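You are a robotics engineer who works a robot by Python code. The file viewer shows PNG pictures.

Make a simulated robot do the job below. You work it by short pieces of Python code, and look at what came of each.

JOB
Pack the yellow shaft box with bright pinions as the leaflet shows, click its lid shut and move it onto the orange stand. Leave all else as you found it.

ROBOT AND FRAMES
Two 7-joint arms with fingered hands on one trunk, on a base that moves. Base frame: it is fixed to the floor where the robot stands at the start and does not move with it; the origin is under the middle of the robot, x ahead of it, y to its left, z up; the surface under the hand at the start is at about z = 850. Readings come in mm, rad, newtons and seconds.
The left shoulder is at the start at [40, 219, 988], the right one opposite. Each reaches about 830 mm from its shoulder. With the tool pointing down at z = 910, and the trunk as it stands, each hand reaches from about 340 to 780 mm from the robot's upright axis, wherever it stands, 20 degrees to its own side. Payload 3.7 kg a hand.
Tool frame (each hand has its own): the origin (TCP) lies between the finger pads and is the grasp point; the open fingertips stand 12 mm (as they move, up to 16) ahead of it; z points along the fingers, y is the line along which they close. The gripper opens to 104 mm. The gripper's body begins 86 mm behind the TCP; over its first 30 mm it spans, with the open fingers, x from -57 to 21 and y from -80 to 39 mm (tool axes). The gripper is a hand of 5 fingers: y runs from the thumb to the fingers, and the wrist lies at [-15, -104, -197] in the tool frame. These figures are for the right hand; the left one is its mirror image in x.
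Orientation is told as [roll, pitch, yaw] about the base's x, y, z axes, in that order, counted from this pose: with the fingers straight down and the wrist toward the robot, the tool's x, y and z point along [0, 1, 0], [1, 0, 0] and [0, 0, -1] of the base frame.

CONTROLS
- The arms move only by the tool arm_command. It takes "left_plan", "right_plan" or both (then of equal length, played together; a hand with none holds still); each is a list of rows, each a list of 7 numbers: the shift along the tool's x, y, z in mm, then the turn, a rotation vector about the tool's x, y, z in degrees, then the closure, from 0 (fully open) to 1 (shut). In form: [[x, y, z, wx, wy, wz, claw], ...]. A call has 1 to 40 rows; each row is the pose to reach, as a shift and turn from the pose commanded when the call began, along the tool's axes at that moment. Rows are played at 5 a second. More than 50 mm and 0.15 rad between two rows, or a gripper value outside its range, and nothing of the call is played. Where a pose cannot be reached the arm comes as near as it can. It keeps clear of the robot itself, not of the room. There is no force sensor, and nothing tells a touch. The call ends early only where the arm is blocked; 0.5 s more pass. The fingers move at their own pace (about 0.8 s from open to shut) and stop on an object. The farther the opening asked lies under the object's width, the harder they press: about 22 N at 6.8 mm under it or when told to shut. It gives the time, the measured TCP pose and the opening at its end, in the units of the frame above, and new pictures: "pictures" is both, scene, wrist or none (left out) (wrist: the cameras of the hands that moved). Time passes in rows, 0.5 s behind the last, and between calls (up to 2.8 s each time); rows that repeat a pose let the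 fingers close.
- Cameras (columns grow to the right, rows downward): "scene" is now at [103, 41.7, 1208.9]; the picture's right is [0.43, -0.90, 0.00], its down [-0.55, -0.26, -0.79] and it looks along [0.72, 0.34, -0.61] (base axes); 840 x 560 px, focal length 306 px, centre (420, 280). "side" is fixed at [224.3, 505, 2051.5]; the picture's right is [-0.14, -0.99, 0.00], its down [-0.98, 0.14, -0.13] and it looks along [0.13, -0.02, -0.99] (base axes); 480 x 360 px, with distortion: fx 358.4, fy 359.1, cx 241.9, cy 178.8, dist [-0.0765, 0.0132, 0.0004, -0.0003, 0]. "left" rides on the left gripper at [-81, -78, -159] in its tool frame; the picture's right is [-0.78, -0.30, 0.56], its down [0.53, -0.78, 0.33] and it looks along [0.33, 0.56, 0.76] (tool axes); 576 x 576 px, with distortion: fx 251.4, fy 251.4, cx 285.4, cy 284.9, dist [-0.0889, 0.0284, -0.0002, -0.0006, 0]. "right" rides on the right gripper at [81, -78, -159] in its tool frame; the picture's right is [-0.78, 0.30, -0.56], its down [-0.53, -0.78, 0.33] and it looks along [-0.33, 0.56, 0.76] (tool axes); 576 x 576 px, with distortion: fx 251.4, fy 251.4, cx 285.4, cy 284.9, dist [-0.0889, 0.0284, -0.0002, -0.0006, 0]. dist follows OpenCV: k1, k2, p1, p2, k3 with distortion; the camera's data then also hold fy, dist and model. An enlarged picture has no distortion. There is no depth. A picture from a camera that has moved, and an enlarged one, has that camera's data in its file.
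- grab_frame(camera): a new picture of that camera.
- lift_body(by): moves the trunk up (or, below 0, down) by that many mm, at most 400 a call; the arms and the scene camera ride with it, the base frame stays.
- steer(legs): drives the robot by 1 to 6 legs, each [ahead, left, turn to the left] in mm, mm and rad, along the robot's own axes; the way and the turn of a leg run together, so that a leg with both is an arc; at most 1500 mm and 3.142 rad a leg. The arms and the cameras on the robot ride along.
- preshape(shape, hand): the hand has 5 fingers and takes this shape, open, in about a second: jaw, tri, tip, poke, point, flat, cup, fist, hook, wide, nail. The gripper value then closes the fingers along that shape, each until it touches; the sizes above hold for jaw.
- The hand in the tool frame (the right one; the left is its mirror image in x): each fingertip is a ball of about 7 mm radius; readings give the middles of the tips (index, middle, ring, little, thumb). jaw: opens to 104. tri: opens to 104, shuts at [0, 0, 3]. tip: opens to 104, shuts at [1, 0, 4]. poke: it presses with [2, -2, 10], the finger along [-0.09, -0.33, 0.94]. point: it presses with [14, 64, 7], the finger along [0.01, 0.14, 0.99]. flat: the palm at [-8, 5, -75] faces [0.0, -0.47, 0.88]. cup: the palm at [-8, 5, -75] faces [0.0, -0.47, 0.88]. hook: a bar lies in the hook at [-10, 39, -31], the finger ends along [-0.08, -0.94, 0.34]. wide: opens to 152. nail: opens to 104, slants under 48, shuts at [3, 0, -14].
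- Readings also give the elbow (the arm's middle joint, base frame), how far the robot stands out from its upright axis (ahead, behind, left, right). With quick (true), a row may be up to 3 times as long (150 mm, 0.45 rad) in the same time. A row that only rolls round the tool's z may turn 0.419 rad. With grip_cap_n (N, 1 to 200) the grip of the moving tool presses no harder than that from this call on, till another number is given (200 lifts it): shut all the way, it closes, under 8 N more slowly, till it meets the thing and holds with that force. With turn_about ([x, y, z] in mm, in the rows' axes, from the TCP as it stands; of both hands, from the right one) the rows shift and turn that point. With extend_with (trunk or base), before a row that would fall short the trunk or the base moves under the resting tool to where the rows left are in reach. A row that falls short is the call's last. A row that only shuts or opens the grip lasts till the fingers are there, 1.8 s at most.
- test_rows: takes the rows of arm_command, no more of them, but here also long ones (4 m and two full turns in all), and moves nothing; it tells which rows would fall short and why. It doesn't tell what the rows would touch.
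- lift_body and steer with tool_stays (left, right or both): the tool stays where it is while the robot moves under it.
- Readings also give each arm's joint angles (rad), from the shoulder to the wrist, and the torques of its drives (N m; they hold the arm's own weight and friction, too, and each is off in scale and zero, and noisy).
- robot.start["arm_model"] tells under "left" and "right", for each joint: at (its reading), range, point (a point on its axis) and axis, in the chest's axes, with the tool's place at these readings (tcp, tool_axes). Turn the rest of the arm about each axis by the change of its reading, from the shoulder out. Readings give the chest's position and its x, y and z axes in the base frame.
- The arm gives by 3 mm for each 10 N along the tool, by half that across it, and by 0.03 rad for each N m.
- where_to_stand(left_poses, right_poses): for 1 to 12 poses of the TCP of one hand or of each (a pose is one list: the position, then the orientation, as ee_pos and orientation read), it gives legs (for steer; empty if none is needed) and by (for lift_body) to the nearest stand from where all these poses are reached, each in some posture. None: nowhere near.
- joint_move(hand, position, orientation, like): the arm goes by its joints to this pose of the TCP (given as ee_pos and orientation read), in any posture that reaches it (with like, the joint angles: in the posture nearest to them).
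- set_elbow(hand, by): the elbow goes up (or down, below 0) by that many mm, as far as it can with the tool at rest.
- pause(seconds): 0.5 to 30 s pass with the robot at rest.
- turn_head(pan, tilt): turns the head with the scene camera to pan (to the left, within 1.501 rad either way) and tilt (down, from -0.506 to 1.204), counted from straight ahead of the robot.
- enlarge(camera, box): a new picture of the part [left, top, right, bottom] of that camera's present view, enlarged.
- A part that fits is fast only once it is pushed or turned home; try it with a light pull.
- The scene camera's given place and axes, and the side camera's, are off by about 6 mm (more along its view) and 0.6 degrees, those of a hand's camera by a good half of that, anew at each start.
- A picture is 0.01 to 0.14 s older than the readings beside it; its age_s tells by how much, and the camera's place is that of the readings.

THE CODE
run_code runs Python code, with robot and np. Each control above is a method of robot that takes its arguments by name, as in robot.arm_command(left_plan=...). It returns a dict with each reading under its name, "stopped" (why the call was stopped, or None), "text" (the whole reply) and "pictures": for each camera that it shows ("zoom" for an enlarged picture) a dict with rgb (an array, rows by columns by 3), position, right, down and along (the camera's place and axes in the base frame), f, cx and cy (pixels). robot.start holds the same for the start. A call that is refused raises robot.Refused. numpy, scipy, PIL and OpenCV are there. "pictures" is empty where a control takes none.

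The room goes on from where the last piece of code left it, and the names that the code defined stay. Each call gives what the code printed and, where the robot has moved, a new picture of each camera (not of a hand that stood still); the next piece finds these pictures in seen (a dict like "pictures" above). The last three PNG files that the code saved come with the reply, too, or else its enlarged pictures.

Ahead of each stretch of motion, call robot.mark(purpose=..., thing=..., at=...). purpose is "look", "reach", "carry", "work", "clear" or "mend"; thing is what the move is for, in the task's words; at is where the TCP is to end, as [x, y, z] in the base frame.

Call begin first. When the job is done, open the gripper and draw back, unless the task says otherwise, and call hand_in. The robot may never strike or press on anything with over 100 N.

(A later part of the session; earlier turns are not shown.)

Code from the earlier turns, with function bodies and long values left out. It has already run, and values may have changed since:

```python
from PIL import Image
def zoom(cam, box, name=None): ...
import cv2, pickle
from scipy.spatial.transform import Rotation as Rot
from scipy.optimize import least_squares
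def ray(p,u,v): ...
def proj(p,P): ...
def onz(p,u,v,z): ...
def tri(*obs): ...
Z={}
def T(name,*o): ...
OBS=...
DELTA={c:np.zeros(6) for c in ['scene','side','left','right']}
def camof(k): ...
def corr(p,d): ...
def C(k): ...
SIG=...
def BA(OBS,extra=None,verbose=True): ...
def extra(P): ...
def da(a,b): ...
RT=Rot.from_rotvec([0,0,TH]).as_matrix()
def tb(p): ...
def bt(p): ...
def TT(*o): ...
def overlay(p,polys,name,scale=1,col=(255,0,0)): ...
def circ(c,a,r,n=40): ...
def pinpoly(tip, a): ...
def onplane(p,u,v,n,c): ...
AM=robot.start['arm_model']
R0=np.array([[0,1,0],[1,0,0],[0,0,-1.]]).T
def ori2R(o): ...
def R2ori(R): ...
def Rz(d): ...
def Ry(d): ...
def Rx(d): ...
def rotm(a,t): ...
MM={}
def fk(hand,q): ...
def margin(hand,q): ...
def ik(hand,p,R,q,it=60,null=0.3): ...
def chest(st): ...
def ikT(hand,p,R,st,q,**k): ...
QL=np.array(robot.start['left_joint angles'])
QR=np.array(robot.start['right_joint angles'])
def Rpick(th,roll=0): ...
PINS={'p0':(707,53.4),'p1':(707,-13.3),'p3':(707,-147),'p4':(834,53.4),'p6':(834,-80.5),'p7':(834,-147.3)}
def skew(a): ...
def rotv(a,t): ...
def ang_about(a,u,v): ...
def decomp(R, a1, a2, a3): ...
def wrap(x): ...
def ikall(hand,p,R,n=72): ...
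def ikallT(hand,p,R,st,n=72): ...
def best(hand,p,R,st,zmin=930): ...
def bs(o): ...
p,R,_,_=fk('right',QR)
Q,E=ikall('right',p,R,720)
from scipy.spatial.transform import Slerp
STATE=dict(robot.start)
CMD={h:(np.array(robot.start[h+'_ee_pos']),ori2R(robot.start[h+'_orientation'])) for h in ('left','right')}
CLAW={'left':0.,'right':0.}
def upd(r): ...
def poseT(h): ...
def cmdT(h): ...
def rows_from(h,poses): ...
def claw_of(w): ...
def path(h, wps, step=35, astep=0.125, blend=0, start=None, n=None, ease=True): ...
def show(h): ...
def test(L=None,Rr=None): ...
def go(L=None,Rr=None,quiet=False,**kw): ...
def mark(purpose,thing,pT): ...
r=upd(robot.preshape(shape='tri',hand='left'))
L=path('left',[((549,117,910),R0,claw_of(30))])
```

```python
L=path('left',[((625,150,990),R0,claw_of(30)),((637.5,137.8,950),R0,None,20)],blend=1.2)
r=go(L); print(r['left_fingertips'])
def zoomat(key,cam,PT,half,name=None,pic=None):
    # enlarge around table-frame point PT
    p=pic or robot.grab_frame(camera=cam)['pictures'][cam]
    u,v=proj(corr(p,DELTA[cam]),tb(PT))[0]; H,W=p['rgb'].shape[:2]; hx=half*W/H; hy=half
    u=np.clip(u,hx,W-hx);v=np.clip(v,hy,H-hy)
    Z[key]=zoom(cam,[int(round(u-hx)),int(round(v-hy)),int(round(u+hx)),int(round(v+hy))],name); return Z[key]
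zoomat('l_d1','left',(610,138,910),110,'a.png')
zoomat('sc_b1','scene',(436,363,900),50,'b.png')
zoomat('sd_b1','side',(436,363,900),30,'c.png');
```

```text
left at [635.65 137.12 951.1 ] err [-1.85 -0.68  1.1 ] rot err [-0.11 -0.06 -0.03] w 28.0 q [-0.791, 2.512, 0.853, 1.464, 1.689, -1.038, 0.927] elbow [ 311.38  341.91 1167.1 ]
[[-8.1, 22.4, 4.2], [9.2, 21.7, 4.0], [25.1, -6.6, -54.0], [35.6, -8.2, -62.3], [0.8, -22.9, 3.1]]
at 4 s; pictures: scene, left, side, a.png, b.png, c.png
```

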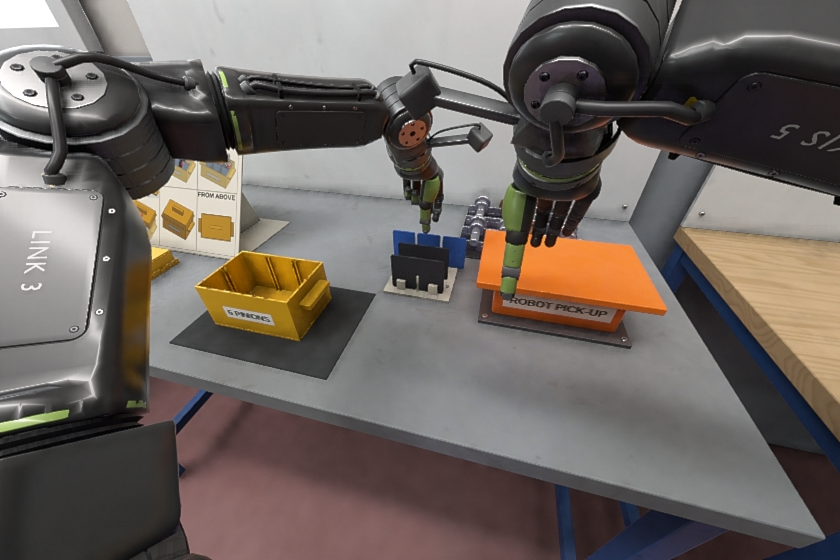

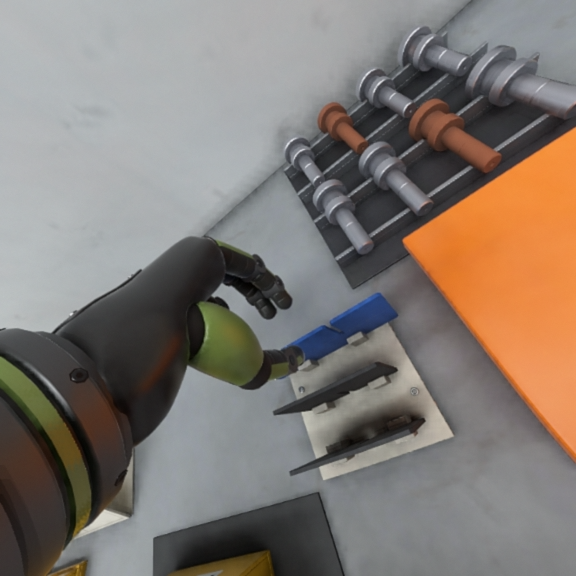

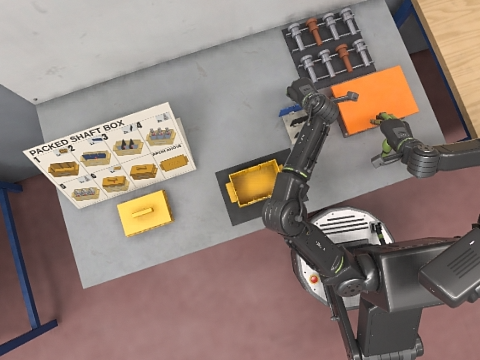

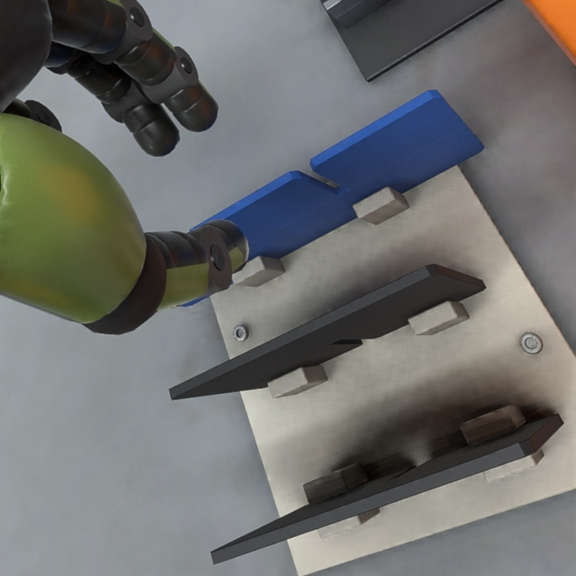

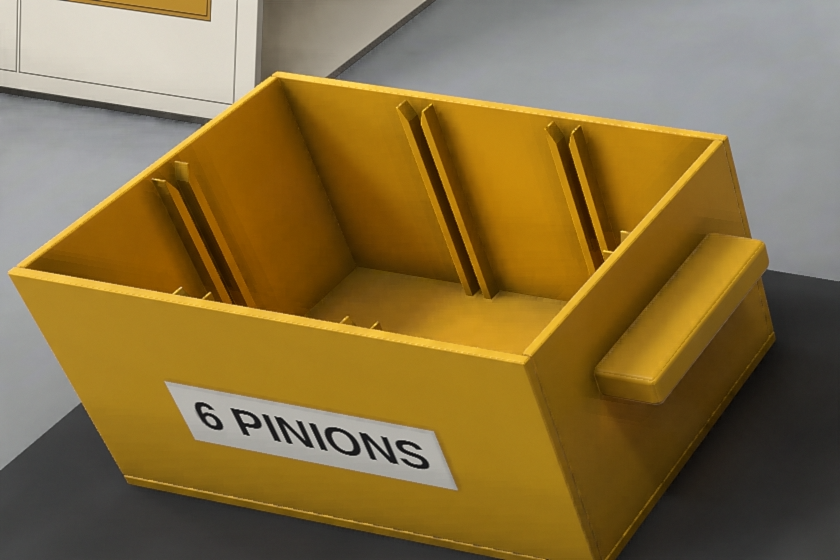

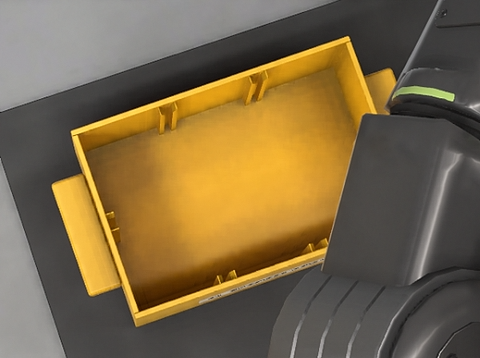

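```python
Z['l_p2']=zoom('left',[280,115,450,285],'a.png')
Z['l_p3']=zoom('left',[350,10,530,190],'b.png')
Z['l_d2']=zoom('left',[250,380,470,576],'c.png')
```

```text
at 4 s; pictures: a.png, b.png, c.png
```

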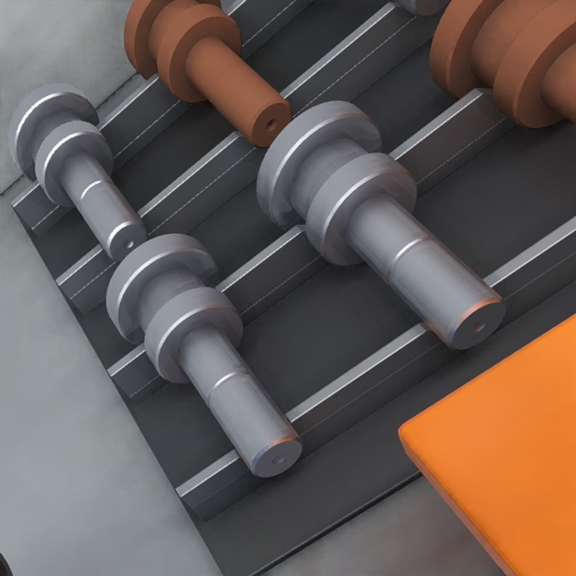

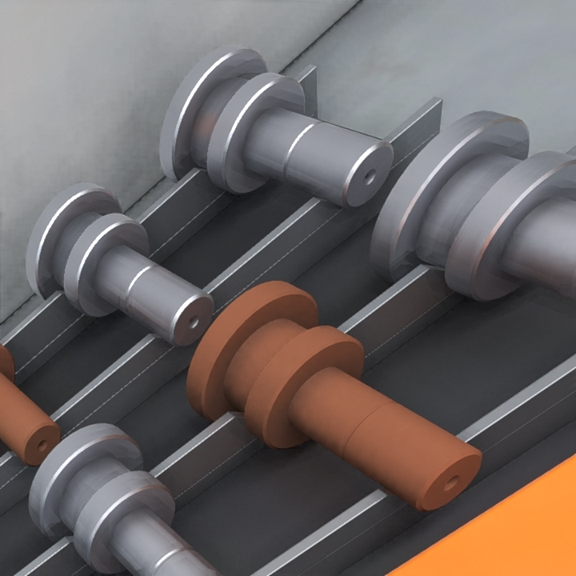

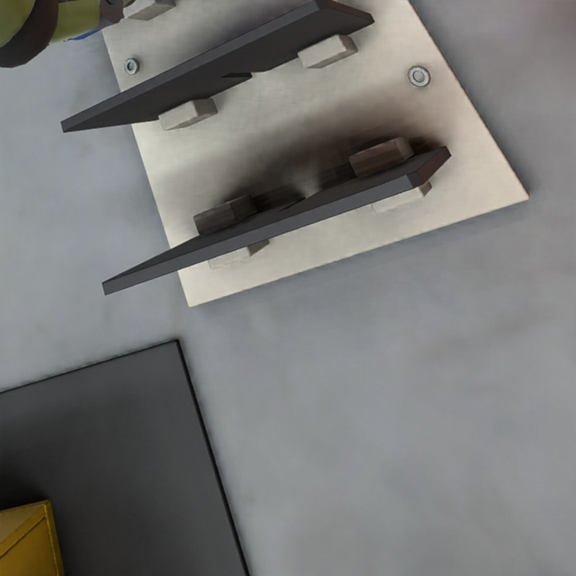

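```python
def add(n,*o): OBS.setdefault(n,[]).extend(o)
add('scrL',('l_d1',240,332),('l_d2',132,65)); add('scrR',('l_d1',531,343),('l_d2',419,75))
add('baseL',('l_d2',190,306)); add('baseR',('l_d2',529,198)); add('matFR',('l_d2',177,340))
add('blR',('l_d1',432,92)); add('k2R',('l_d1',429,269)); add('k1R',('l_d1',521,448),('l_d2',410,182)); add('k1L',('l_d2',106,288)); add('k2L',('l_d2',63,126))
add('p0',('l_p2',278,460),('l_p1',461,417),('r_p1',157,486),('sd_p1',162,325))
add('p1',('l_p2',479,327),('sd_p1',299,278))
add('p2',('l_p3',452,483),('sd_p1',437,234))
add('p4',('l_p2',129,244),('l_p1',232,322),('sd_p1',68,73))
add('p5',('l_p2',271,125),('l_p3',42,444),('l_p1',368,172),('r_p1',421,358),('sd_p1',203,31))
add('p6',('l_p3',195,322),('l_pin',295,209),('l_p1',513,13),('sd_pin',246,162))
add('p7',('l_p3',370,176),('l_pin',386,112),('r_pin',476,374),('l_stand',70,93),('sd_pin',313,141))
OBS['bNL']=[o for o in OBS['bNL'] if o[0]!='sd_box']
add('bFL',('sd_b1',71,131),('sc_b1',276,72)); add('bFR',('sd_b1',348,36),('sc_b1',727,135)); add('bNL',('sd_b1',134,316),('sc_b1',8,272)); add('bNR',('sc_b1',526,364))
D,P=BA(OBS,extra); DELTA.update(D)
for n in P: print(n,bt(P[n]))
```

```text
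scene [ 0.22 -9.2   1.93] [0.22, 0.26, 0.67]
side [ 1.61 -4.83  1.45] [0.0, -0.01, 0.33]
left [ 4.16 -0.67 -0.69] [-0.1, 0.6, 0.58]
right [-0.49 -0.03 -1.22] [-0.58, -0.15, 0.08]
rms 1.0930870763244764 [('k2R', 'l_div', [-1.2, -2.8]), ('stFL', 'l_pin', [-0.4, 3.6])]
bNL [383.12 438.45 930.29]
bNR [383.28 281.91 930.24]
bFR [487.31 282.26 930.38]
bFL [486.86 437.94 930.36]
bNRb [382.76 282.81 850.5 ]
blL [634.52 206.82 923.11]
blR [633.78  62.18 923.19]
k1L [546.46 182.05 923.14]
k1R [545.78  88.67 923.46]
k2L [590.59 181.91 923.  ]
k2R [589.9   87.95 923.18]
baseL [528.31 197.12 852.5 ]
baseR [527.4   73.68 852.55]
scrR [567.37  83.   854.93]
scrL [612.64 186.98 854.29]
p0 [701.18  50.14 877.11]
lidNL [415.93 819.98 880.39]
lidNR [414.6  662.94 880.33]
lidFR [519.43 662.01 880.57]
lidFL [520.71 818.59 880.51]
stFL [652.5   26.9  936.66]
stNL [484.35  28.17 936.66]
stNR [ 482.28 -220.66  936.66]
stFR [ 650.87 -222.1   936.77]
sscrN [500.53   8.85 858.41]
sscrF [636.32   7.8  858.53]
matNL [332.4  480.35 850.3 ]
matNR [330.45 210.58 850.25]
matFR [519.86 208.84 850.18]
p1 [702.77 -16.85 874.14]
p2 [700.57 -82.1  877.5 ]
p4 [827.99  49.17 876.07]
p5 [826.34 -16.22 878.08]
p6 [828.46 -83.93 875.4 ]
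p7 [ 827.47 -149.85  875.96]
at 4 s; pictures: none, as the robot has not moved
```

```python
def tips_poly(h,p,idx=(0,1,4),r=7):
    pos=np.array(STATE[h+'_ee_pos']);R=ori2R(STATE[h+'_orientation']); out=[]
    for i in idx:
        c=pos+R@np.array(STATE[h+'_fingertips'][i]); out.append(circ(c,c-p['position'],r))
    return out
Z['l_f']=zoom('left',[225,270,335,380])
overlay(C('l_f'),tips_poly('left',C('l_f')),'a.png',1.5)
Z['sc_f']=zoom('scene',[385,190,475,250])
overlay(C('sc_f'),tips_poly('left',C('sc_f')),'b.png')
zoomat('r_f','right',(635,137,945),48)
overlay(C('r_f'),tips_poly('left',C('r_f')),'c.png',1.5)
```

```text
at 4 s; pictures: a.png, b.png, c.png
```

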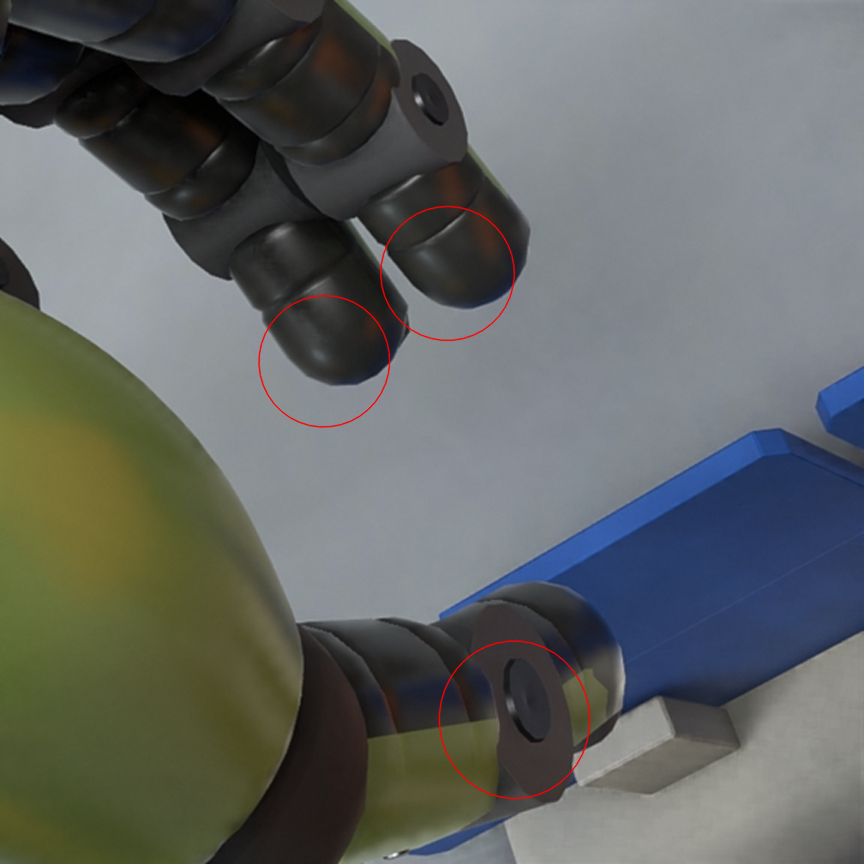

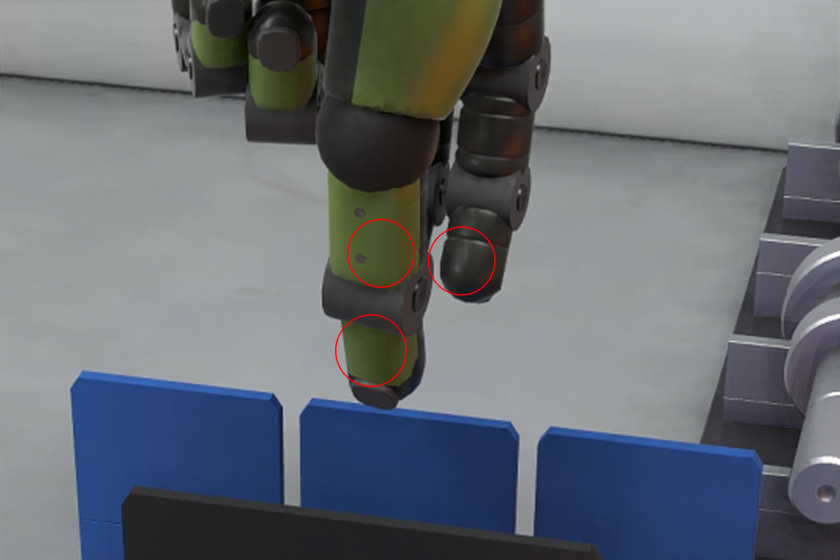

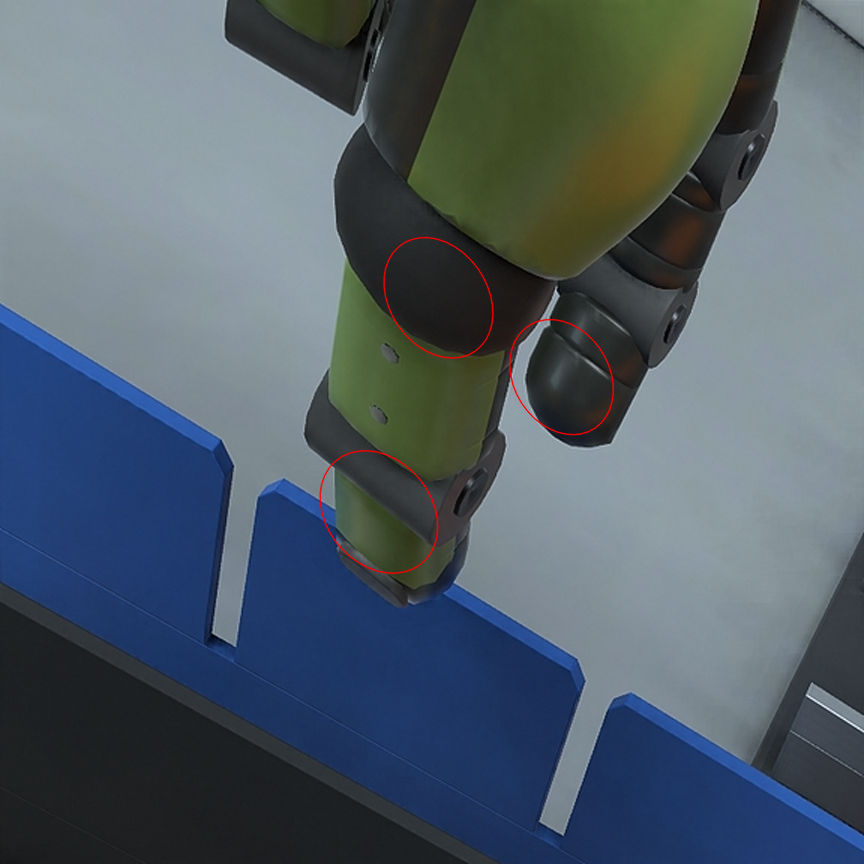

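```python
KNOWN={}
def tipw(h,i,S=None):
    S=S or STATE; return np.array(S[h+'_ee_pos'])+ori2R(S[h+'_orientation'])@np.array(S[h+'_fingertips'][i])
add('Li1',('l_f',468/1.5,250/1.5),('sc_f',474,269),('r_f',578/1.5,388/1.5)); KNOWN['Li1']=(tipw('left',0),0.8)
add('Lm1',('l_f',344/1.5,325/1.5)); KNOWN['Lm1']=(tipw('left',1),0.8)
add('Lt1',('l_f',552/1.5,660/1.5),('sc_f',385,368),('r_f',402/1.5,538/1.5)); KNOWN['Lt1']=(tipw('left',4),1.5)
add('Ri0',('r_stand',340,328)); KNOWN['Ri0']=(tipw('right',0,robot.start),0.8)
add('Rm0',('r_stand',383,358),('sc_stand',285,90)); KNOWN['Rm0']=(tipw('right',1,robot.start),0.8)
add('Rr0',('r_stand',432,382),('sc_stand',341,90)); KNOWN['Rr0']=(tipw('right',2,robot.start),0.8)
POSE_OF={}   # pictures taken at one rest share one small pose error
def pkey(k):
    p=Z[k]; return (camof(k),)+tuple(np.round(p['position'],1))
def BA(OBS,extra=None,verbose=True):
    names=list(OBS); cams=list(DELTA)
    P0=[KNOWN[n][0] if n in KNOWN else tri(*[(C(k),u,v) for k,u,v in OBS[n]])[0] for n in names]
    keys=sorted({k for n in names for k,_,_ in OBS[n]})
    pk=sorted({pkey(k) for k in keys if camof(k)!='side'}); pi={k:(pk.index(pkey(k)) if camof(k)!='side' else -1) for k in keys}
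    o=24+6*len(pk)
    x0=np.r_[np.concatenate([DELTA[c] for c in cams]),np.zeros(6*len(pk)),np.ravel(P0)]
    byk={k:([],[]) for k in keys}
    for i,n in enumerate(names):
        for k,u,v in OBS[n]: byk[k][0].append(i); byk[k][1].append((u,v))
    def res(x,det=False):
        D={c:x[6*i:6*i+6] for i,c in enumerate(cams)}; E=x[24:o].reshape(-1,6); PP=x[o:].reshape(-1,3); P=dict(zip(names,PP))
        r=[];dd=[]
        for k in keys:
            cc=corr(Z[k],D[camof(k)]+(E[pi[k]] if pi[k]>=0 else 0))
            e=proj(cc,PP[byk[k][0]])-np.array(byk[k][1])
            w=np.array([4. if names[i] in KNOWN else 1.5 for i in byk[k][0]])
            r+=list((e/w[:,None]).ravel())
            if det: dd+=[(names[i],k,ee) for i,ee in zip(byk[k][0],e)]
        for c in cams: r+=list(D[c]/np.array(SIG[c]))
        r+=list((E/np.array([.3,.3,.3,.001,.001,.001])).ravel())
        for n in KNOWN:
            if n in P: r+=list((P[n]-KNOWN[n][0])/KNOWN[n][1])
        if extra: r+=list(extra(P))
        return (D,P,dd,E) if det else np.array(r)
    s=least_squares(res,x0,loss='soft_l1',f_scale=2,x_scale=np.r_[np.tile([1,1,1,.002,.002,.002],4+len(pk)),np.ones(len(x0)-o)],max_nfev=25)
    D,P,dd,E=res(s.x,True)
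    if verbose:
        for c in cams: print(c,D[c][:3],np.degrees(D[c][3:]).round(2).tolist())
        print('rms',np.sqrt(np.mean([e@e for _,_,e in dd])),[(n,k,e.round(1).tolist()) for n,k,e in dd if np.linalg.norm(e)>3])
        for n in KNOWN: print(n,P[n]-KNOWN[n][0],end='; ')
        print()
    return D,P
D,P=BA(OBS,extra); DELTA.update(D)
for n in P: print(n,bt(P[n]))
overlay(C('l_f'),tips_poly('left',C('l_f')),'a.png',1.5)
overlay(C('r_stand'),tips_poly('right',C('r_stand'),(0,1,2,3)),'b.png',1.5)
overlay(C('sc_stand'),tips_poly('right',C('sc_stand'),(0,1,2,3,4)),'c.png',1)
```

```text
scene [-2.48 -8.82 -2.31] [0.29, 0.27, 0.65]
side [ 1.57 -1.53 -2.39] [-0.02, -0.03, 0.32]
left [ 3.01  2.36 -4.62] [-0.05, 0.47, 0.55]
right [-0.99  2.33 -5.54] [-0.44, -0.16, 0.14]
rms 1.1876789960026342 [('Li1', 'l_f', [-0.6, -3.0]), ('Lt1', 'l_f', [-1.5, 3.6]), ('stFL', 'l_pin', [-0.3, 3.6])]
Li1 [-0.36 -0.16 -0.08]; Lm1 [ 0.28 -0.11  0.07]; Lt1 [ 1.1  -0.54 -2.74]; Ri0 [ 0.15  0.3  -0.01]; Rm0 [0.17 0.03 0.21]; Rr0 [0.25 0.05 0.31]; 
bNL [379.39 440.3  932.85]
bNR [379.59 283.68 932.78]
bFR [483.69 284.12 932.99]
bFL [483.24 439.89 932.97]
bNRb [379.08 284.68 853.03]
blL [630.96 208.74 925.84]
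blR [630.23  64.02 925.91]
k1L [542.75 183.9  925.87]
k1R [542.09  90.4  926.16]
k2L [586.91 183.81 925.72]
k2R [586.24  89.8  925.86]
baseL [524.72 199.   855.15]
baseR [523.87  75.51 855.17]
scrR [563.85  84.86 857.56]
scrL [609.06 188.92 857.21]
p0 [697.67  52.01 879.96]
lidNL [412.17 822.17 882.93]
lidNR [410.84 665.   882.88]
lidFR [515.77 664.17 883.16]
lidFL [517.04 820.89 883.1 ]
stFL [648.93  28.68 939.46]
stNL [480.61  29.96 939.38]
stNR [ 478.53 -218.88  939.39]
stFR [ 647.34 -220.37  939.52]
sscrN [496.96  10.67 861.03]
sscrF [632.68   9.76 861.49]
matNL [328.65 482.23 852.84]
matNR [326.76 212.42 852.78]
matFR [516.27 210.73 852.79]
p1 [699.07 -14.83 877.38]
p2 [696.9  -79.98 880.66]
p4 [824.18  51.21 879.42]
p5 [822.72 -14.16 881.31]
p6 [824.64 -81.76 878.73]
p7 [ 823.46 -147.5   879.34]
Li1 [657.67 128.91 946.86]
Lm1 [657.61 146.14 947.17]
Lt1 [613.73 137.19 945.23]
Ri0 [ 483.1   -20.33 1016.84]
Rm0 [ 481.28  -36.96 1015.69]
Rr0 [ 478.11  -53.02 1019.72]
at 4 s; pictures: a.png, b.png, c.png
```

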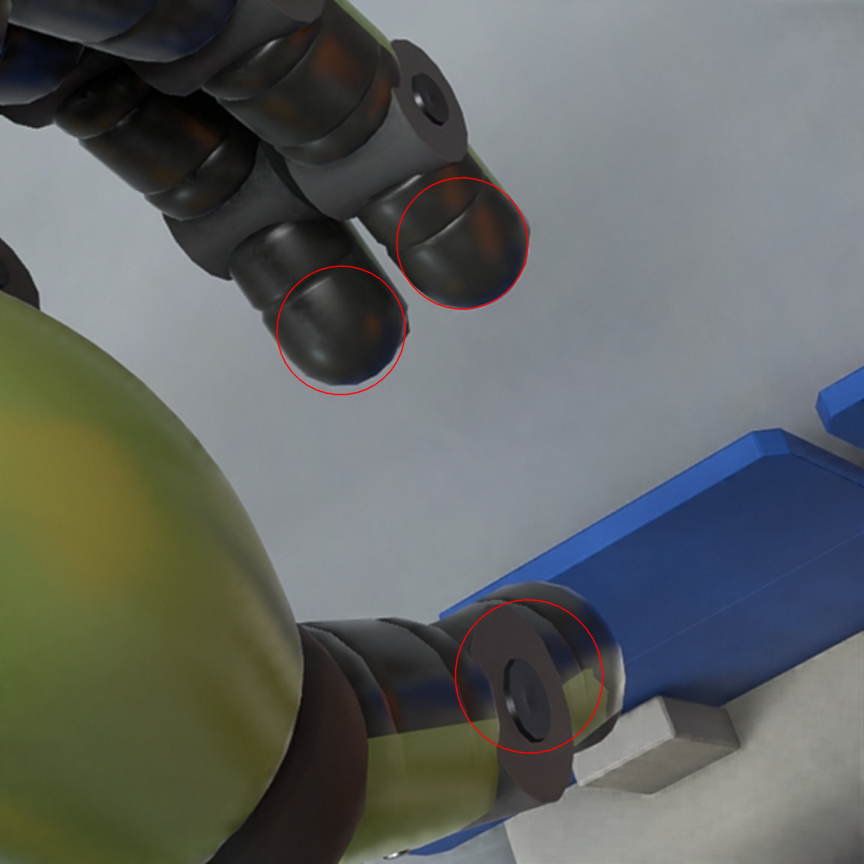

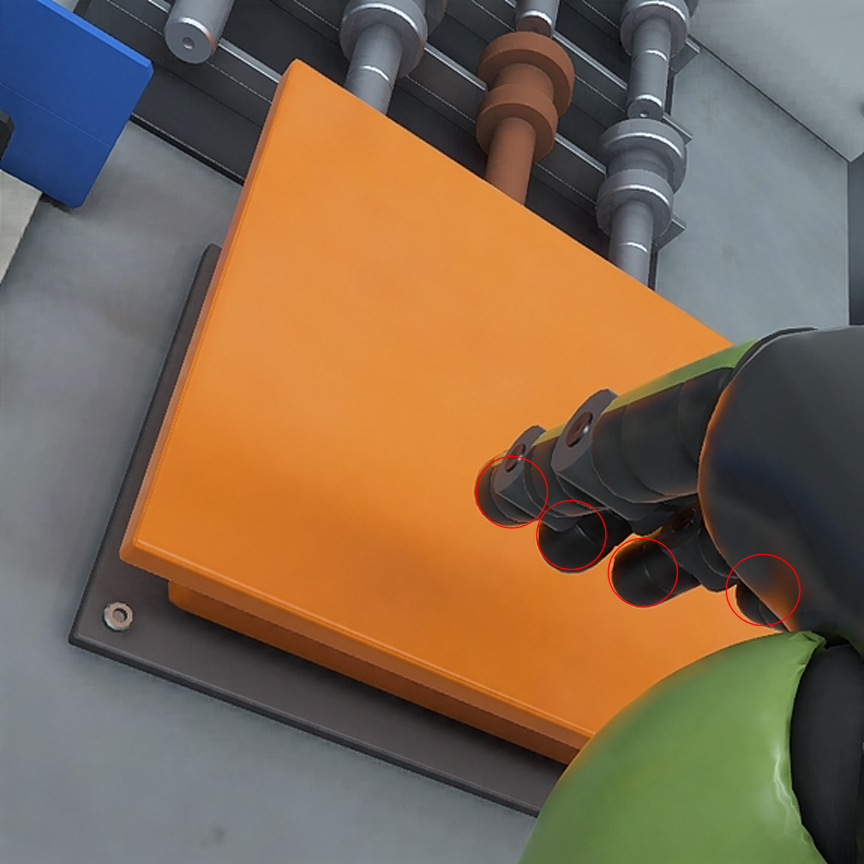

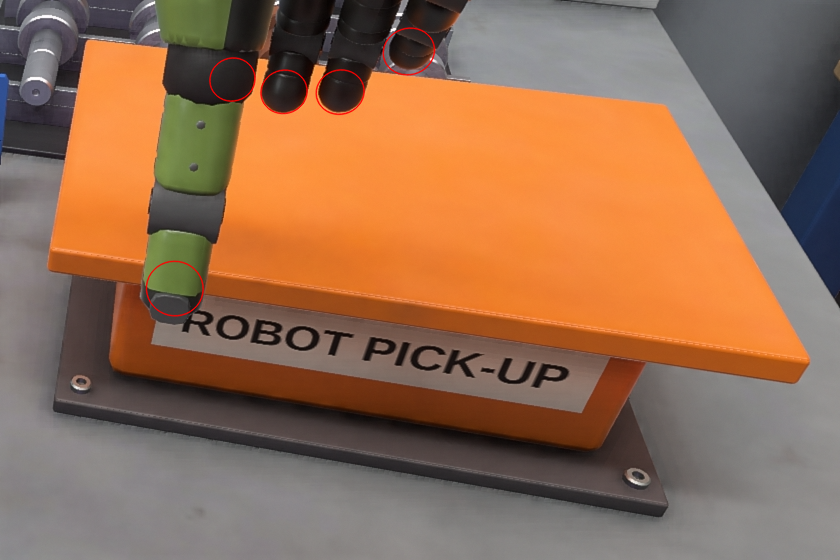

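```python
def resync(h,rot=False):
    CMD[h]=(np.array(STATE[h+'_ee_pos']),ori2R(STATE[h+'_orientation']) if rot else CMD[h][1])
resync('left')
Rb=Rz(-0.3)@R0
mark('reach','blue divider',(630.6,136.4,916))
L=path('left',[((630.6,136.4,935),Rb,claw_of(22),12),((630.6,136.4,916),Rb,claw_of(19),10)],blend=0.5)
L+= [(L[-1][0],Rb,1.0)]
r=go(L); print(r['left_fingertips'])
zoomat('l_g1','left',(630,137,905),100,'a.png')
zoomat('sc_g1','scene',(630,137,905),35,'b.png');
```

```text
left at [630.03 135.95 915.2 ] err [-0.57 -0.45 -0.8 ] rot err [-0.11 -0.06  0.27] w 0.1 q [-0.831, 2.484, 0.84, 1.546, 1.599, -0.99, 1.021] elbow [ 310.94  348.1  1156.3 ]
[[-8.5, 5.7, 4.4], [9.0, 5.2, 3.6], [24.9, -7.0, -56.8], [36.2, -7.4, -62.6], [-0.4, -6.7, 3.3]]
at 7 s; pictures: scene, left, side, a.png, b.png
```

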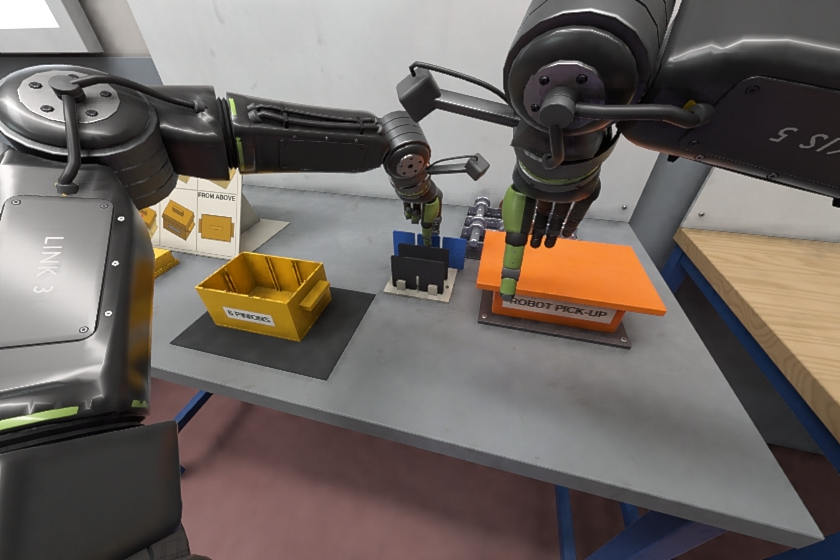

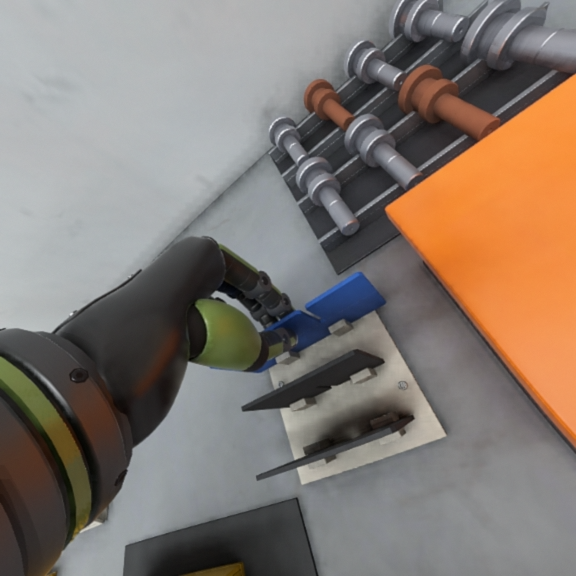

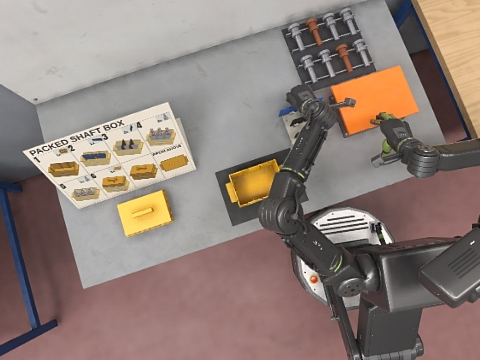

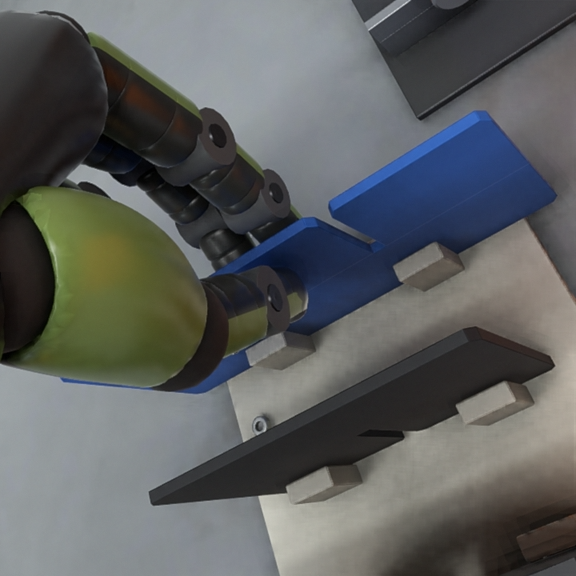

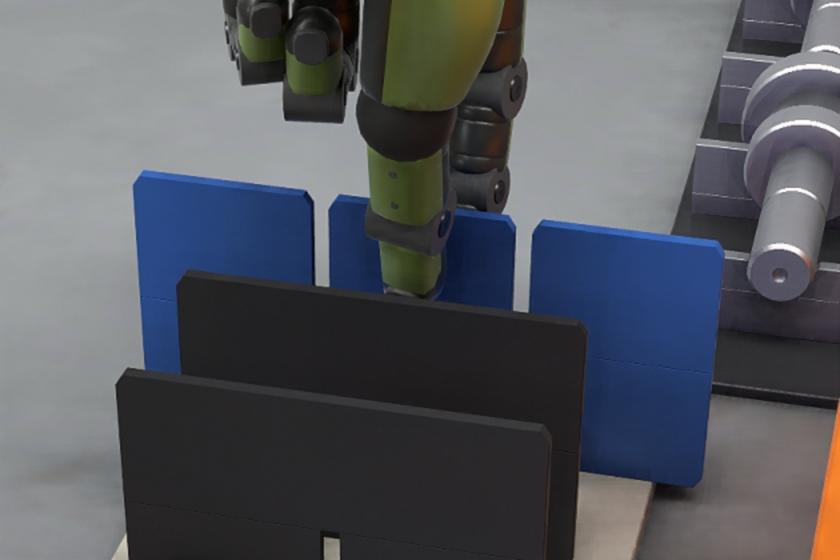

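```python
mark('carry','blue divider',(431.5,362,917))
L=path('left',[((630.6,136.4,950),Rb,1,14),((630.6,136.4,1016),None,1,28),((445,347,1018),Rz(0.1)@R0,1,38),((431.5,362,1002),None,1,14)],blend=0.9)
print(len(L)); r=go(L); print(r['left_fingertips'])
zoomat('l_g2','left',(431,362,940),130,'a.png')
zoomat('sc_g2','scene',(431,362,945),60,'b.png');
zoomat('sd_g2','side',(431,362,945),32,'c.png');
```

```text
16
left at [ 431.69  361.51 1002.2 ] err [ 0.19 -0.49  0.2 ] rot err [-0.    0.29  0.1 ] w 0.1 q [-0.096, 1.597, 0.873, 1.993, 1.543, -1.744, 0.583] elbow [ 155.23  515.95 1008.1 ]
[[-5.2, 5.9, 3.8], [9.0, 6.7, 4.0], [25.1, -4.5, -65.0], [37.2, -5.7, -70.2], [2.1, -5.5, 2.2]]
at 11 s; pictures: scene, left, side, a.png, b.png, c.png
```

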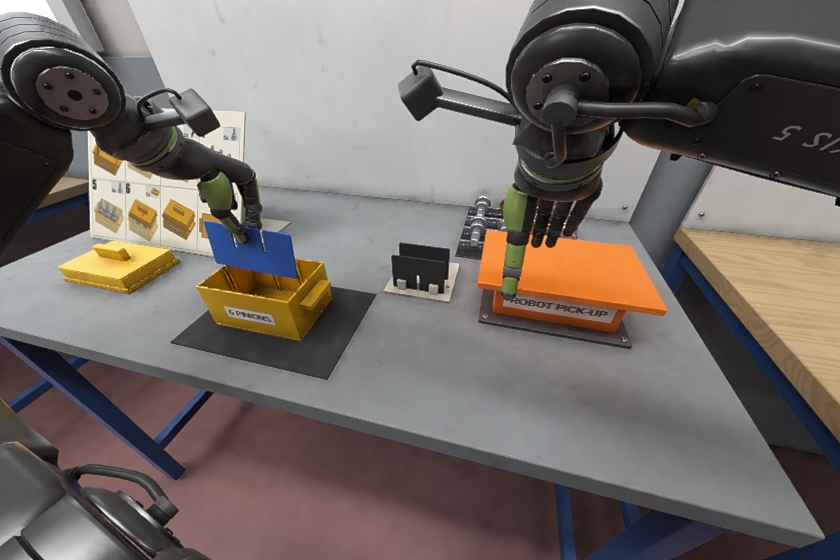

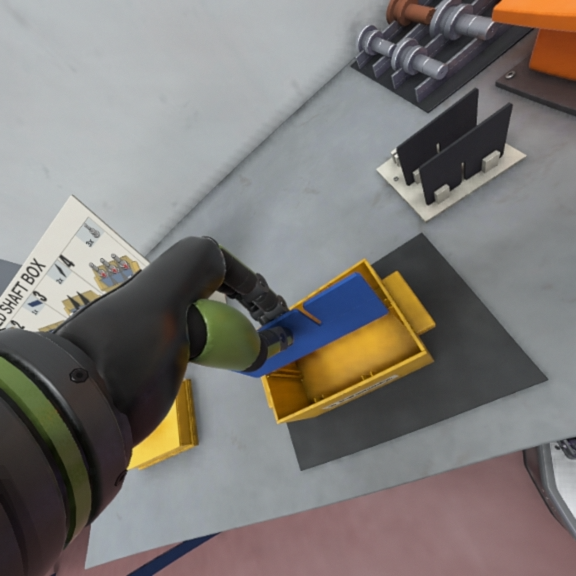

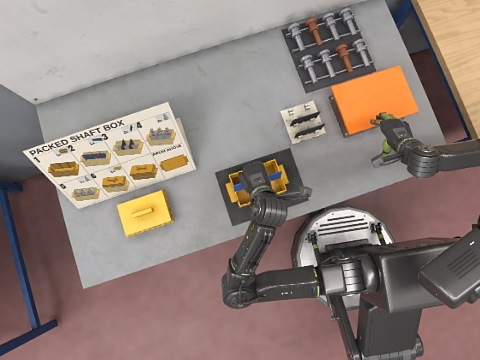

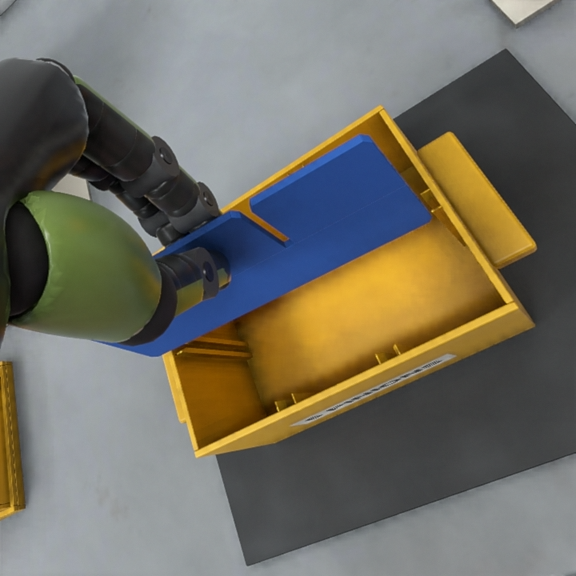

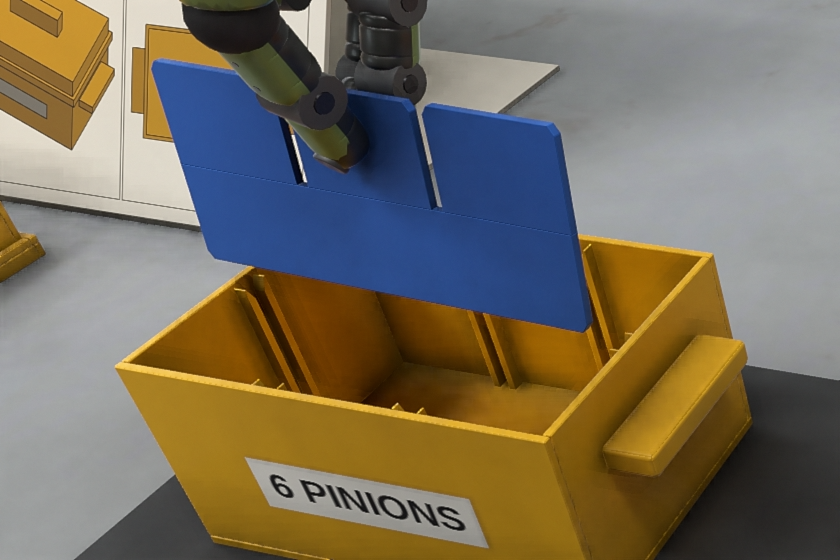

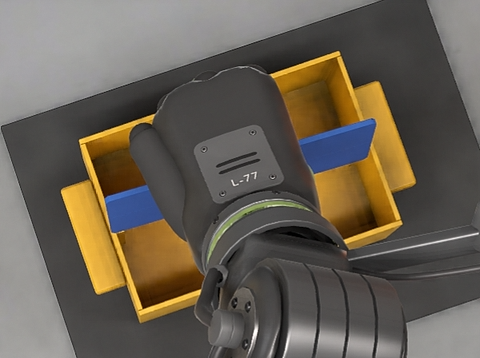

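```python
from scipy.ndimage import map_coordinates, gaussian_filter
from scipy.spatial import ConvexHull
def plate_pts(Ln,H=70.,t=3.5,ch=2.):
    o=[(-Ln/2+ch,0),(Ln/2-ch,0),(Ln/2,-ch),(Ln/2,-H+ch),(Ln/2-ch,-H),(-Ln/2+ch,-H),(-Ln/2,-H+ch),(-Ln/2,-ch)]
    return np.array([(s*t/2,y,z) for s in (-1,1) for y,z in o])   # origin: middle of top edge; x normal, y along, z up
def xf(x,pts): return tb(pts@Rot.from_rotvec(np.radians(x[3:6])).as_matrix().T+x[:3])
def hull2(uv): return uv[ConvexHull(uv).vertices]
def sdist(poly,q):
    a=poly;b=np.roll(poly,-1,0);d=b-a;n=np.c_[d[:,1],-d[:,0]];n/=np.linalg.norm(n,axis=1)[:,None]+1e-9
    return ((q[:,None,:]-a[None])*n[None]).sum(-1).max(1)
def edge_pts(score,poly,rng,step=5,thr=0.35):
    # score: 1 inside, 0 outside; search along the normals for the 0.5 crossing
    out=[];H,W=score.shape
    for a,b in zip(poly,np.roll(poly,-1,0)):
        l=np.linalg.norm(b-a)
        if l<step: continue
        n=np.array([(b-a)[1],-(b-a)[0]])/l; s=np.arange(-rng,rng+.01,.5)
        for t in np.arange(step/2,l,step):
            q=a+(b-a)*t/l+s[:,None]*n
            if q.min()<1 or q[:,0].max()>W-2 or q[:,1].max()>H-2: continue
            v=map_coordinates(score,[q[:,1],q[:,0]],order=1); g=v[:-4]-v[4:]; i=g.argmax()
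            if g[i]>thr and 0<i<len(g)-1:
                w=np.clip(g[max(i-3,0):i+4],0,None)**2; out.append((q[2:-2][max(i-3,0):i+4]*w[:,None]).sum(0)/w.sum())
    return np.array(out).reshape(-1,2)
def fit_sil(keys,scorefn,model,x0,rngs=(25,12,6,4),prior=None,free=None,draw=None,thr=0.3):
    cams=[C(k) for k in keys]; sc=[gaussian_filter(scorefn(c['rgb'].astype(float)),0.8) for c in cams]; x=np.array(x0,float)
    free=list(range(len(x))) if free is None else free
    for rng in rngs:
        E=[edge_pts(s,hull2(proj(c,model(x))),rng,thr=thr) for s,c in zip(sc,cams)]
        def res(y):
            xx=x.copy();xx[free]=y; M=model(xx)
            r=[sdist(hull2(proj(c,M)),e) for c,e in zip(cams,E) if len(e)]
            if prior is not None: r.append((xx-np.array(x0))/np.array(prior))
            return np.concatenate(r)
        s=least_squares(res,x[free],loss='cauchy',f_scale=max(rng/5,0.8)); x[free]=s.x
    print('fit',x,'n',[len(e) for e in E],'med',[round(float(np.median(np.abs(sdist(hull2(proj(c,model(x))),e)))),2) for c,e in zip(cams,E) if len(e)])
    if draw:
        for c,e,nm in zip(cams,E,draw):
            im=c['rgb'].copy(); cv2.polylines(im,[np.round(hull2(proj(c,model(x)))*16).astype(np.int32)],True,(255,0,0),1,cv2.LINE_AA,4)
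            for q in e: cv2.circle(im,tuple(np.round(q).astype(int)),1,(0,255,0),-1)
            Image.fromarray(im).save(nm)
    return x
blue=lambda im: np.clip(((im[...,2]-im[...,0])/(im.sum(-1)+30)-0.08)/0.2,0,1)
xb0=fit_sil(['sc_div','l_div','r_div','sd_div','l_d1'],blue,lambda x:xf(x,plate_pts(x[6],x[7],x[8])),[630.6,136.4,925.9,0,0,-0.3,148.5,70,3.5],rngs=(6,4,3),prior=[9]*9)
print(TT(('sc_g2',558,124),('l_g2',366,135),('sd_g2',376,119)),TT(('sc_g2',592,328),('l_g2',433,217),('sd_g2',368,157)),TT(('sc_g2',212,256),('l_g2',155,357),('sd_g2',113,231)))
BL=plate_pts(*xb0[6:9])
xb=fit_sil(['sc_g2','l_g2','sd_g2'],blue,lambda x:xf(x,BL),[433,363,1012,0,8,0],draw=['a.png','b.png','c.png'])
```

```text
fit [631.33 136.85 925.92  -0.09   1.01  -0.54 148.86  70.15   1.53] n [158, 47, 148, 91, 105] med [0.17, 0.5, 0.09, 0.14, 0.11]
(array([ 430.75,  289.46, 1012.72]), array([0.18, 0.23, 0.09])) (array([419.78, 290.19, 945.2 ]), array([0.27, 0.14, 0.35])) (array([426.19, 438.66, 945.3 ]), array([0.54, 0.14, 0.61]))
fit [ 434.45  364.93 1012.92    0.74    8.62   -2.18] n [212, 133, 55] med [0.2, 0.39, 0.47]
at 11 s; pictures: a.png, b.png, c.png
```

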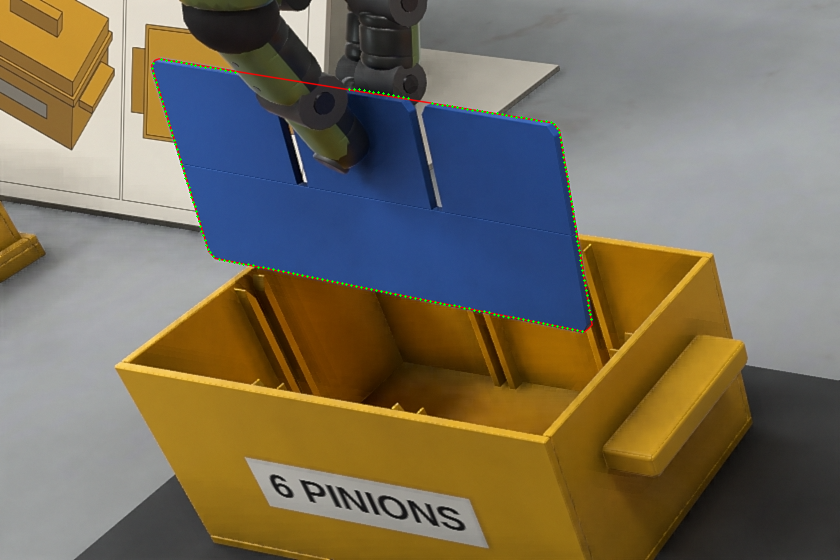

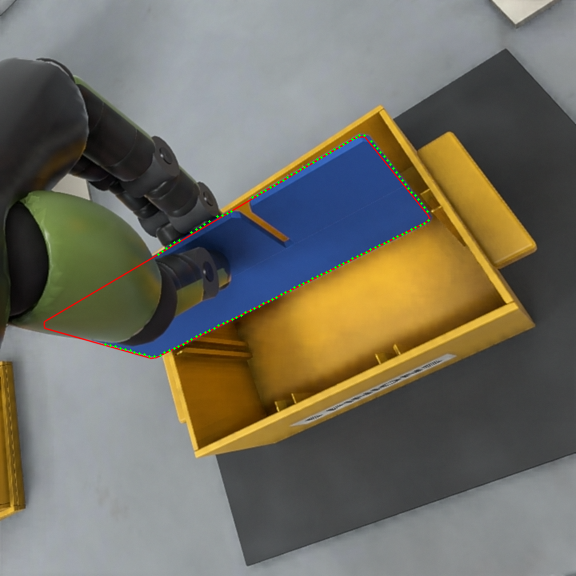

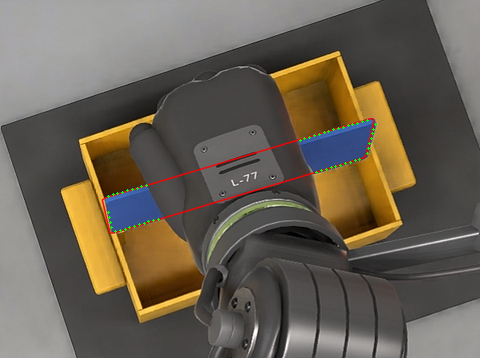

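```python
add('bFR',('l_g2',381,107),('sc_g2',713,253),('sd_g2',340,51)); add('bNR',('l_g2',520,305),('sc_g2',546,441),('sd_g2',402,222)); add('bNL',('l_g2',196,456),('sc_g2',115,365),('sd_g2',139,314)); add('bFL',('sd_g2',79,139))
add('bNRb',('l_g2',535,326)); add('matFR',('l_g2',506,49)); add('matNL',('l_g2',247,565)); add('baseL',('l_g2',516,24))
add('scrL',('l_g1',259,424))
D,P=BA(OBS,extra); DELTA.update(D)
for n in ['bNL','bNR','bFR','bFL','bNRb','k1L','k1R','k2L','k2R']: print(n,bt(P[n]))
yellow=lambda im: np.clip(((im[...,0]-im[...,2])/(im.sum(-1)+30)-0.08)/0.25,0,1)
def cub(a,b,h): return np.array([(sx*a/2,sy*b/2,z) for sx in(-1,1) for sy in (-1,1) for z in (0,-h)])
xbox=fit_sil(['sc_box','l_box','sd_b1','l_g2','sc_g2'],yellow,lambda x:xf(x,cub(*x[6:9])),[431.5,362,933,0,0,0.1,104,156.2,80],rngs=(6,4,3),free=[0,1,2,5,6,7,8])
BL=plate_pts(148.5,70,3.)
xb=fit_sil(['sc_g2','l_g2','sd_g2'],blue,lambda x:xf(x,BL),xb,rngs=(6,4))
print('ribs',TT(('l_box',171,143),('sc_box',555,104)),TT(('l_box',188,129),('sc_box',584,106)),TT(('l_box',80,222),('sc_box',419,87)),TT(('l_box',96,207),('sc_box',449,86)),TT(('l_g2',176,352),('sc_g2',234,288)),TT(('l_box',338,149),('sc_box',623,201)),TT(('l_box',354,168),('sc_box',607,218)),sep='\n')
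print('inner corner',bt(onz(C('l_box'),461,270,933)),bt(onz(C('l_box'),272,50,933)),'floor corner',TT(('sc_box',382,233),('sd_b1',87,150)),TT(('sc_box',484,257),('l_box',172,243)))
```

```text
scene [-1.57 -8.5  -1.57] [0.32, 0.2, 0.58]
side [ 1.52 -0.57 -1.44] [0.03, -0.02, 0.23]
left [ 3.47  2.44 -4.42] [-0.06, 0.38, 0.46]
right [-0.95  2.57 -4.89] [-0.34, -0.17, 0.11]
rms 1.2087229854991228 [('Lt1', 'l_f', [-1.5, 3.8]), ('stFL', 'l_pin', [-0.4, 3.7])]
Li1 [-0.31 -0.13 -0.07]; Lm1 [ 0.32 -0.1   0.09]; Lt1 [ 1.22 -0.57 -2.8 ]; Ri0 [0.19 0.34 0.  ]; Rm0 [0.21 0.07 0.22]; Rr0 [0.3  0.1  0.31]; 
bNL [379.23 439.55 932.66]
bNR [379.62 282.98 932.7 ]
bFR [483.54 283.68 932.85]
bFL [483.14 439.48 932.76]
bNRb [379.22 284.09 852.84]
k1L [542.92 183.74 925.72]
k1R [542.39  90.29 926.01]
k2L [587.06 183.74 925.58]
k2R [586.53  89.77 925.72]
fit [432.18 362.66 931.87   0.     0.     0.18 105.09 156.24  80.05] n [358, 187, 76, 122, 176] med [0.21, 0.39, 0.38, 0.94, 0.31]
fit [ 433.95  364.45 1012.41    0.54    7.58   -2.34] n [214, 138, 59] med [0.29, 0.37, 0.47]
ribs
(array([480.97, 342.76, 929.31]), array([0.59, 0.59]))
(array([481.37, 333.08, 929.33]), array([0.29, 0.29]))
(array([481.83, 395.75, 927.48]), array([1.01, 1.01]))
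(array([482.04, 384.71, 929.11]), array([0.08, 0.08]))
(array([427.22, 436.22, 930.92]), array([0.92, 0.92]))
(array([437.2, 292.1, 929.5]), array([0.18, 0.18]))
(array([428.45, 292.1 , 929.58]), array([0.03, 0.03]))
inner corner [383.1  286.24 933.  ] [481.05 287.22 933.  ] floor corner (array([479.87, 434.35, 858.56]), array([1.47, 1.47])) (array([477.7 , 391.8 , 856.15]), array([0.18, 0.18]))
at 11 s; pictures: none, as the robot has not moved
```

```python
def obj2tool(h,x,xt):
    # tool command that brings an object from pose x to pose xt (pos + rotvec deg, table frame)
    p,R=poseT(h); pc,Rc=cmdT(h)
    dR=Rot.from_rotvec(np.radians(xt[3:6])).as_matrix()@Rot.from_rotvec(np.radians(x[3:6])).as_matrix().T
    return np.array(xt[:3])+dR@(p-x[:3])+(pc-p), dR@Rc
p,R=obj2tool('left',xb,[432,362,1006,0,0,0.17]); print(p)
L=path('left',[(p,R,1,8)],astep=0.06); r=go(L); print(r['left_fingertips'])
zoomat('l_g3','left',(431,362,940),130)
zoomat('sc_g3','scene',(431,362,945),60);
zoomat('sd_g3','side',(431,362,945),32);
xb=fit_sil(['sc_g3','l_g3','sd_g3'],blue,lambda x:xf(x,BL),[432,362,1006,0,0,0.17],draw=['a.png','b.png','c.png'])
```

```text
[431.05 359.39 995.42]
left at [430.04 359.79 994.7 ] err [-1.01  0.4  -0.72] rot err [-0.14 -0.18  0.1 ] w 0.1 q [-0.061, 1.475, 0.901, 2.131, 1.414, -1.735, 0.646] elbow [150.93 513.72 972.7 ]
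[[-5.2, 5.9, 3.8], [14.5, 5.7, 3.3], [25.1, -4.5, -65.0], [37.2, -5.7, -70.2], [3.1, -4.9, 2.1]]
fit [ 431.11  362.91 1006.68    0.74   -0.34    2.48] n [213, 150, 42] med [0.4, 0.66, 0.52]
at 12 s; pictures: scene, left, side, a.png, b.png, c.png
```

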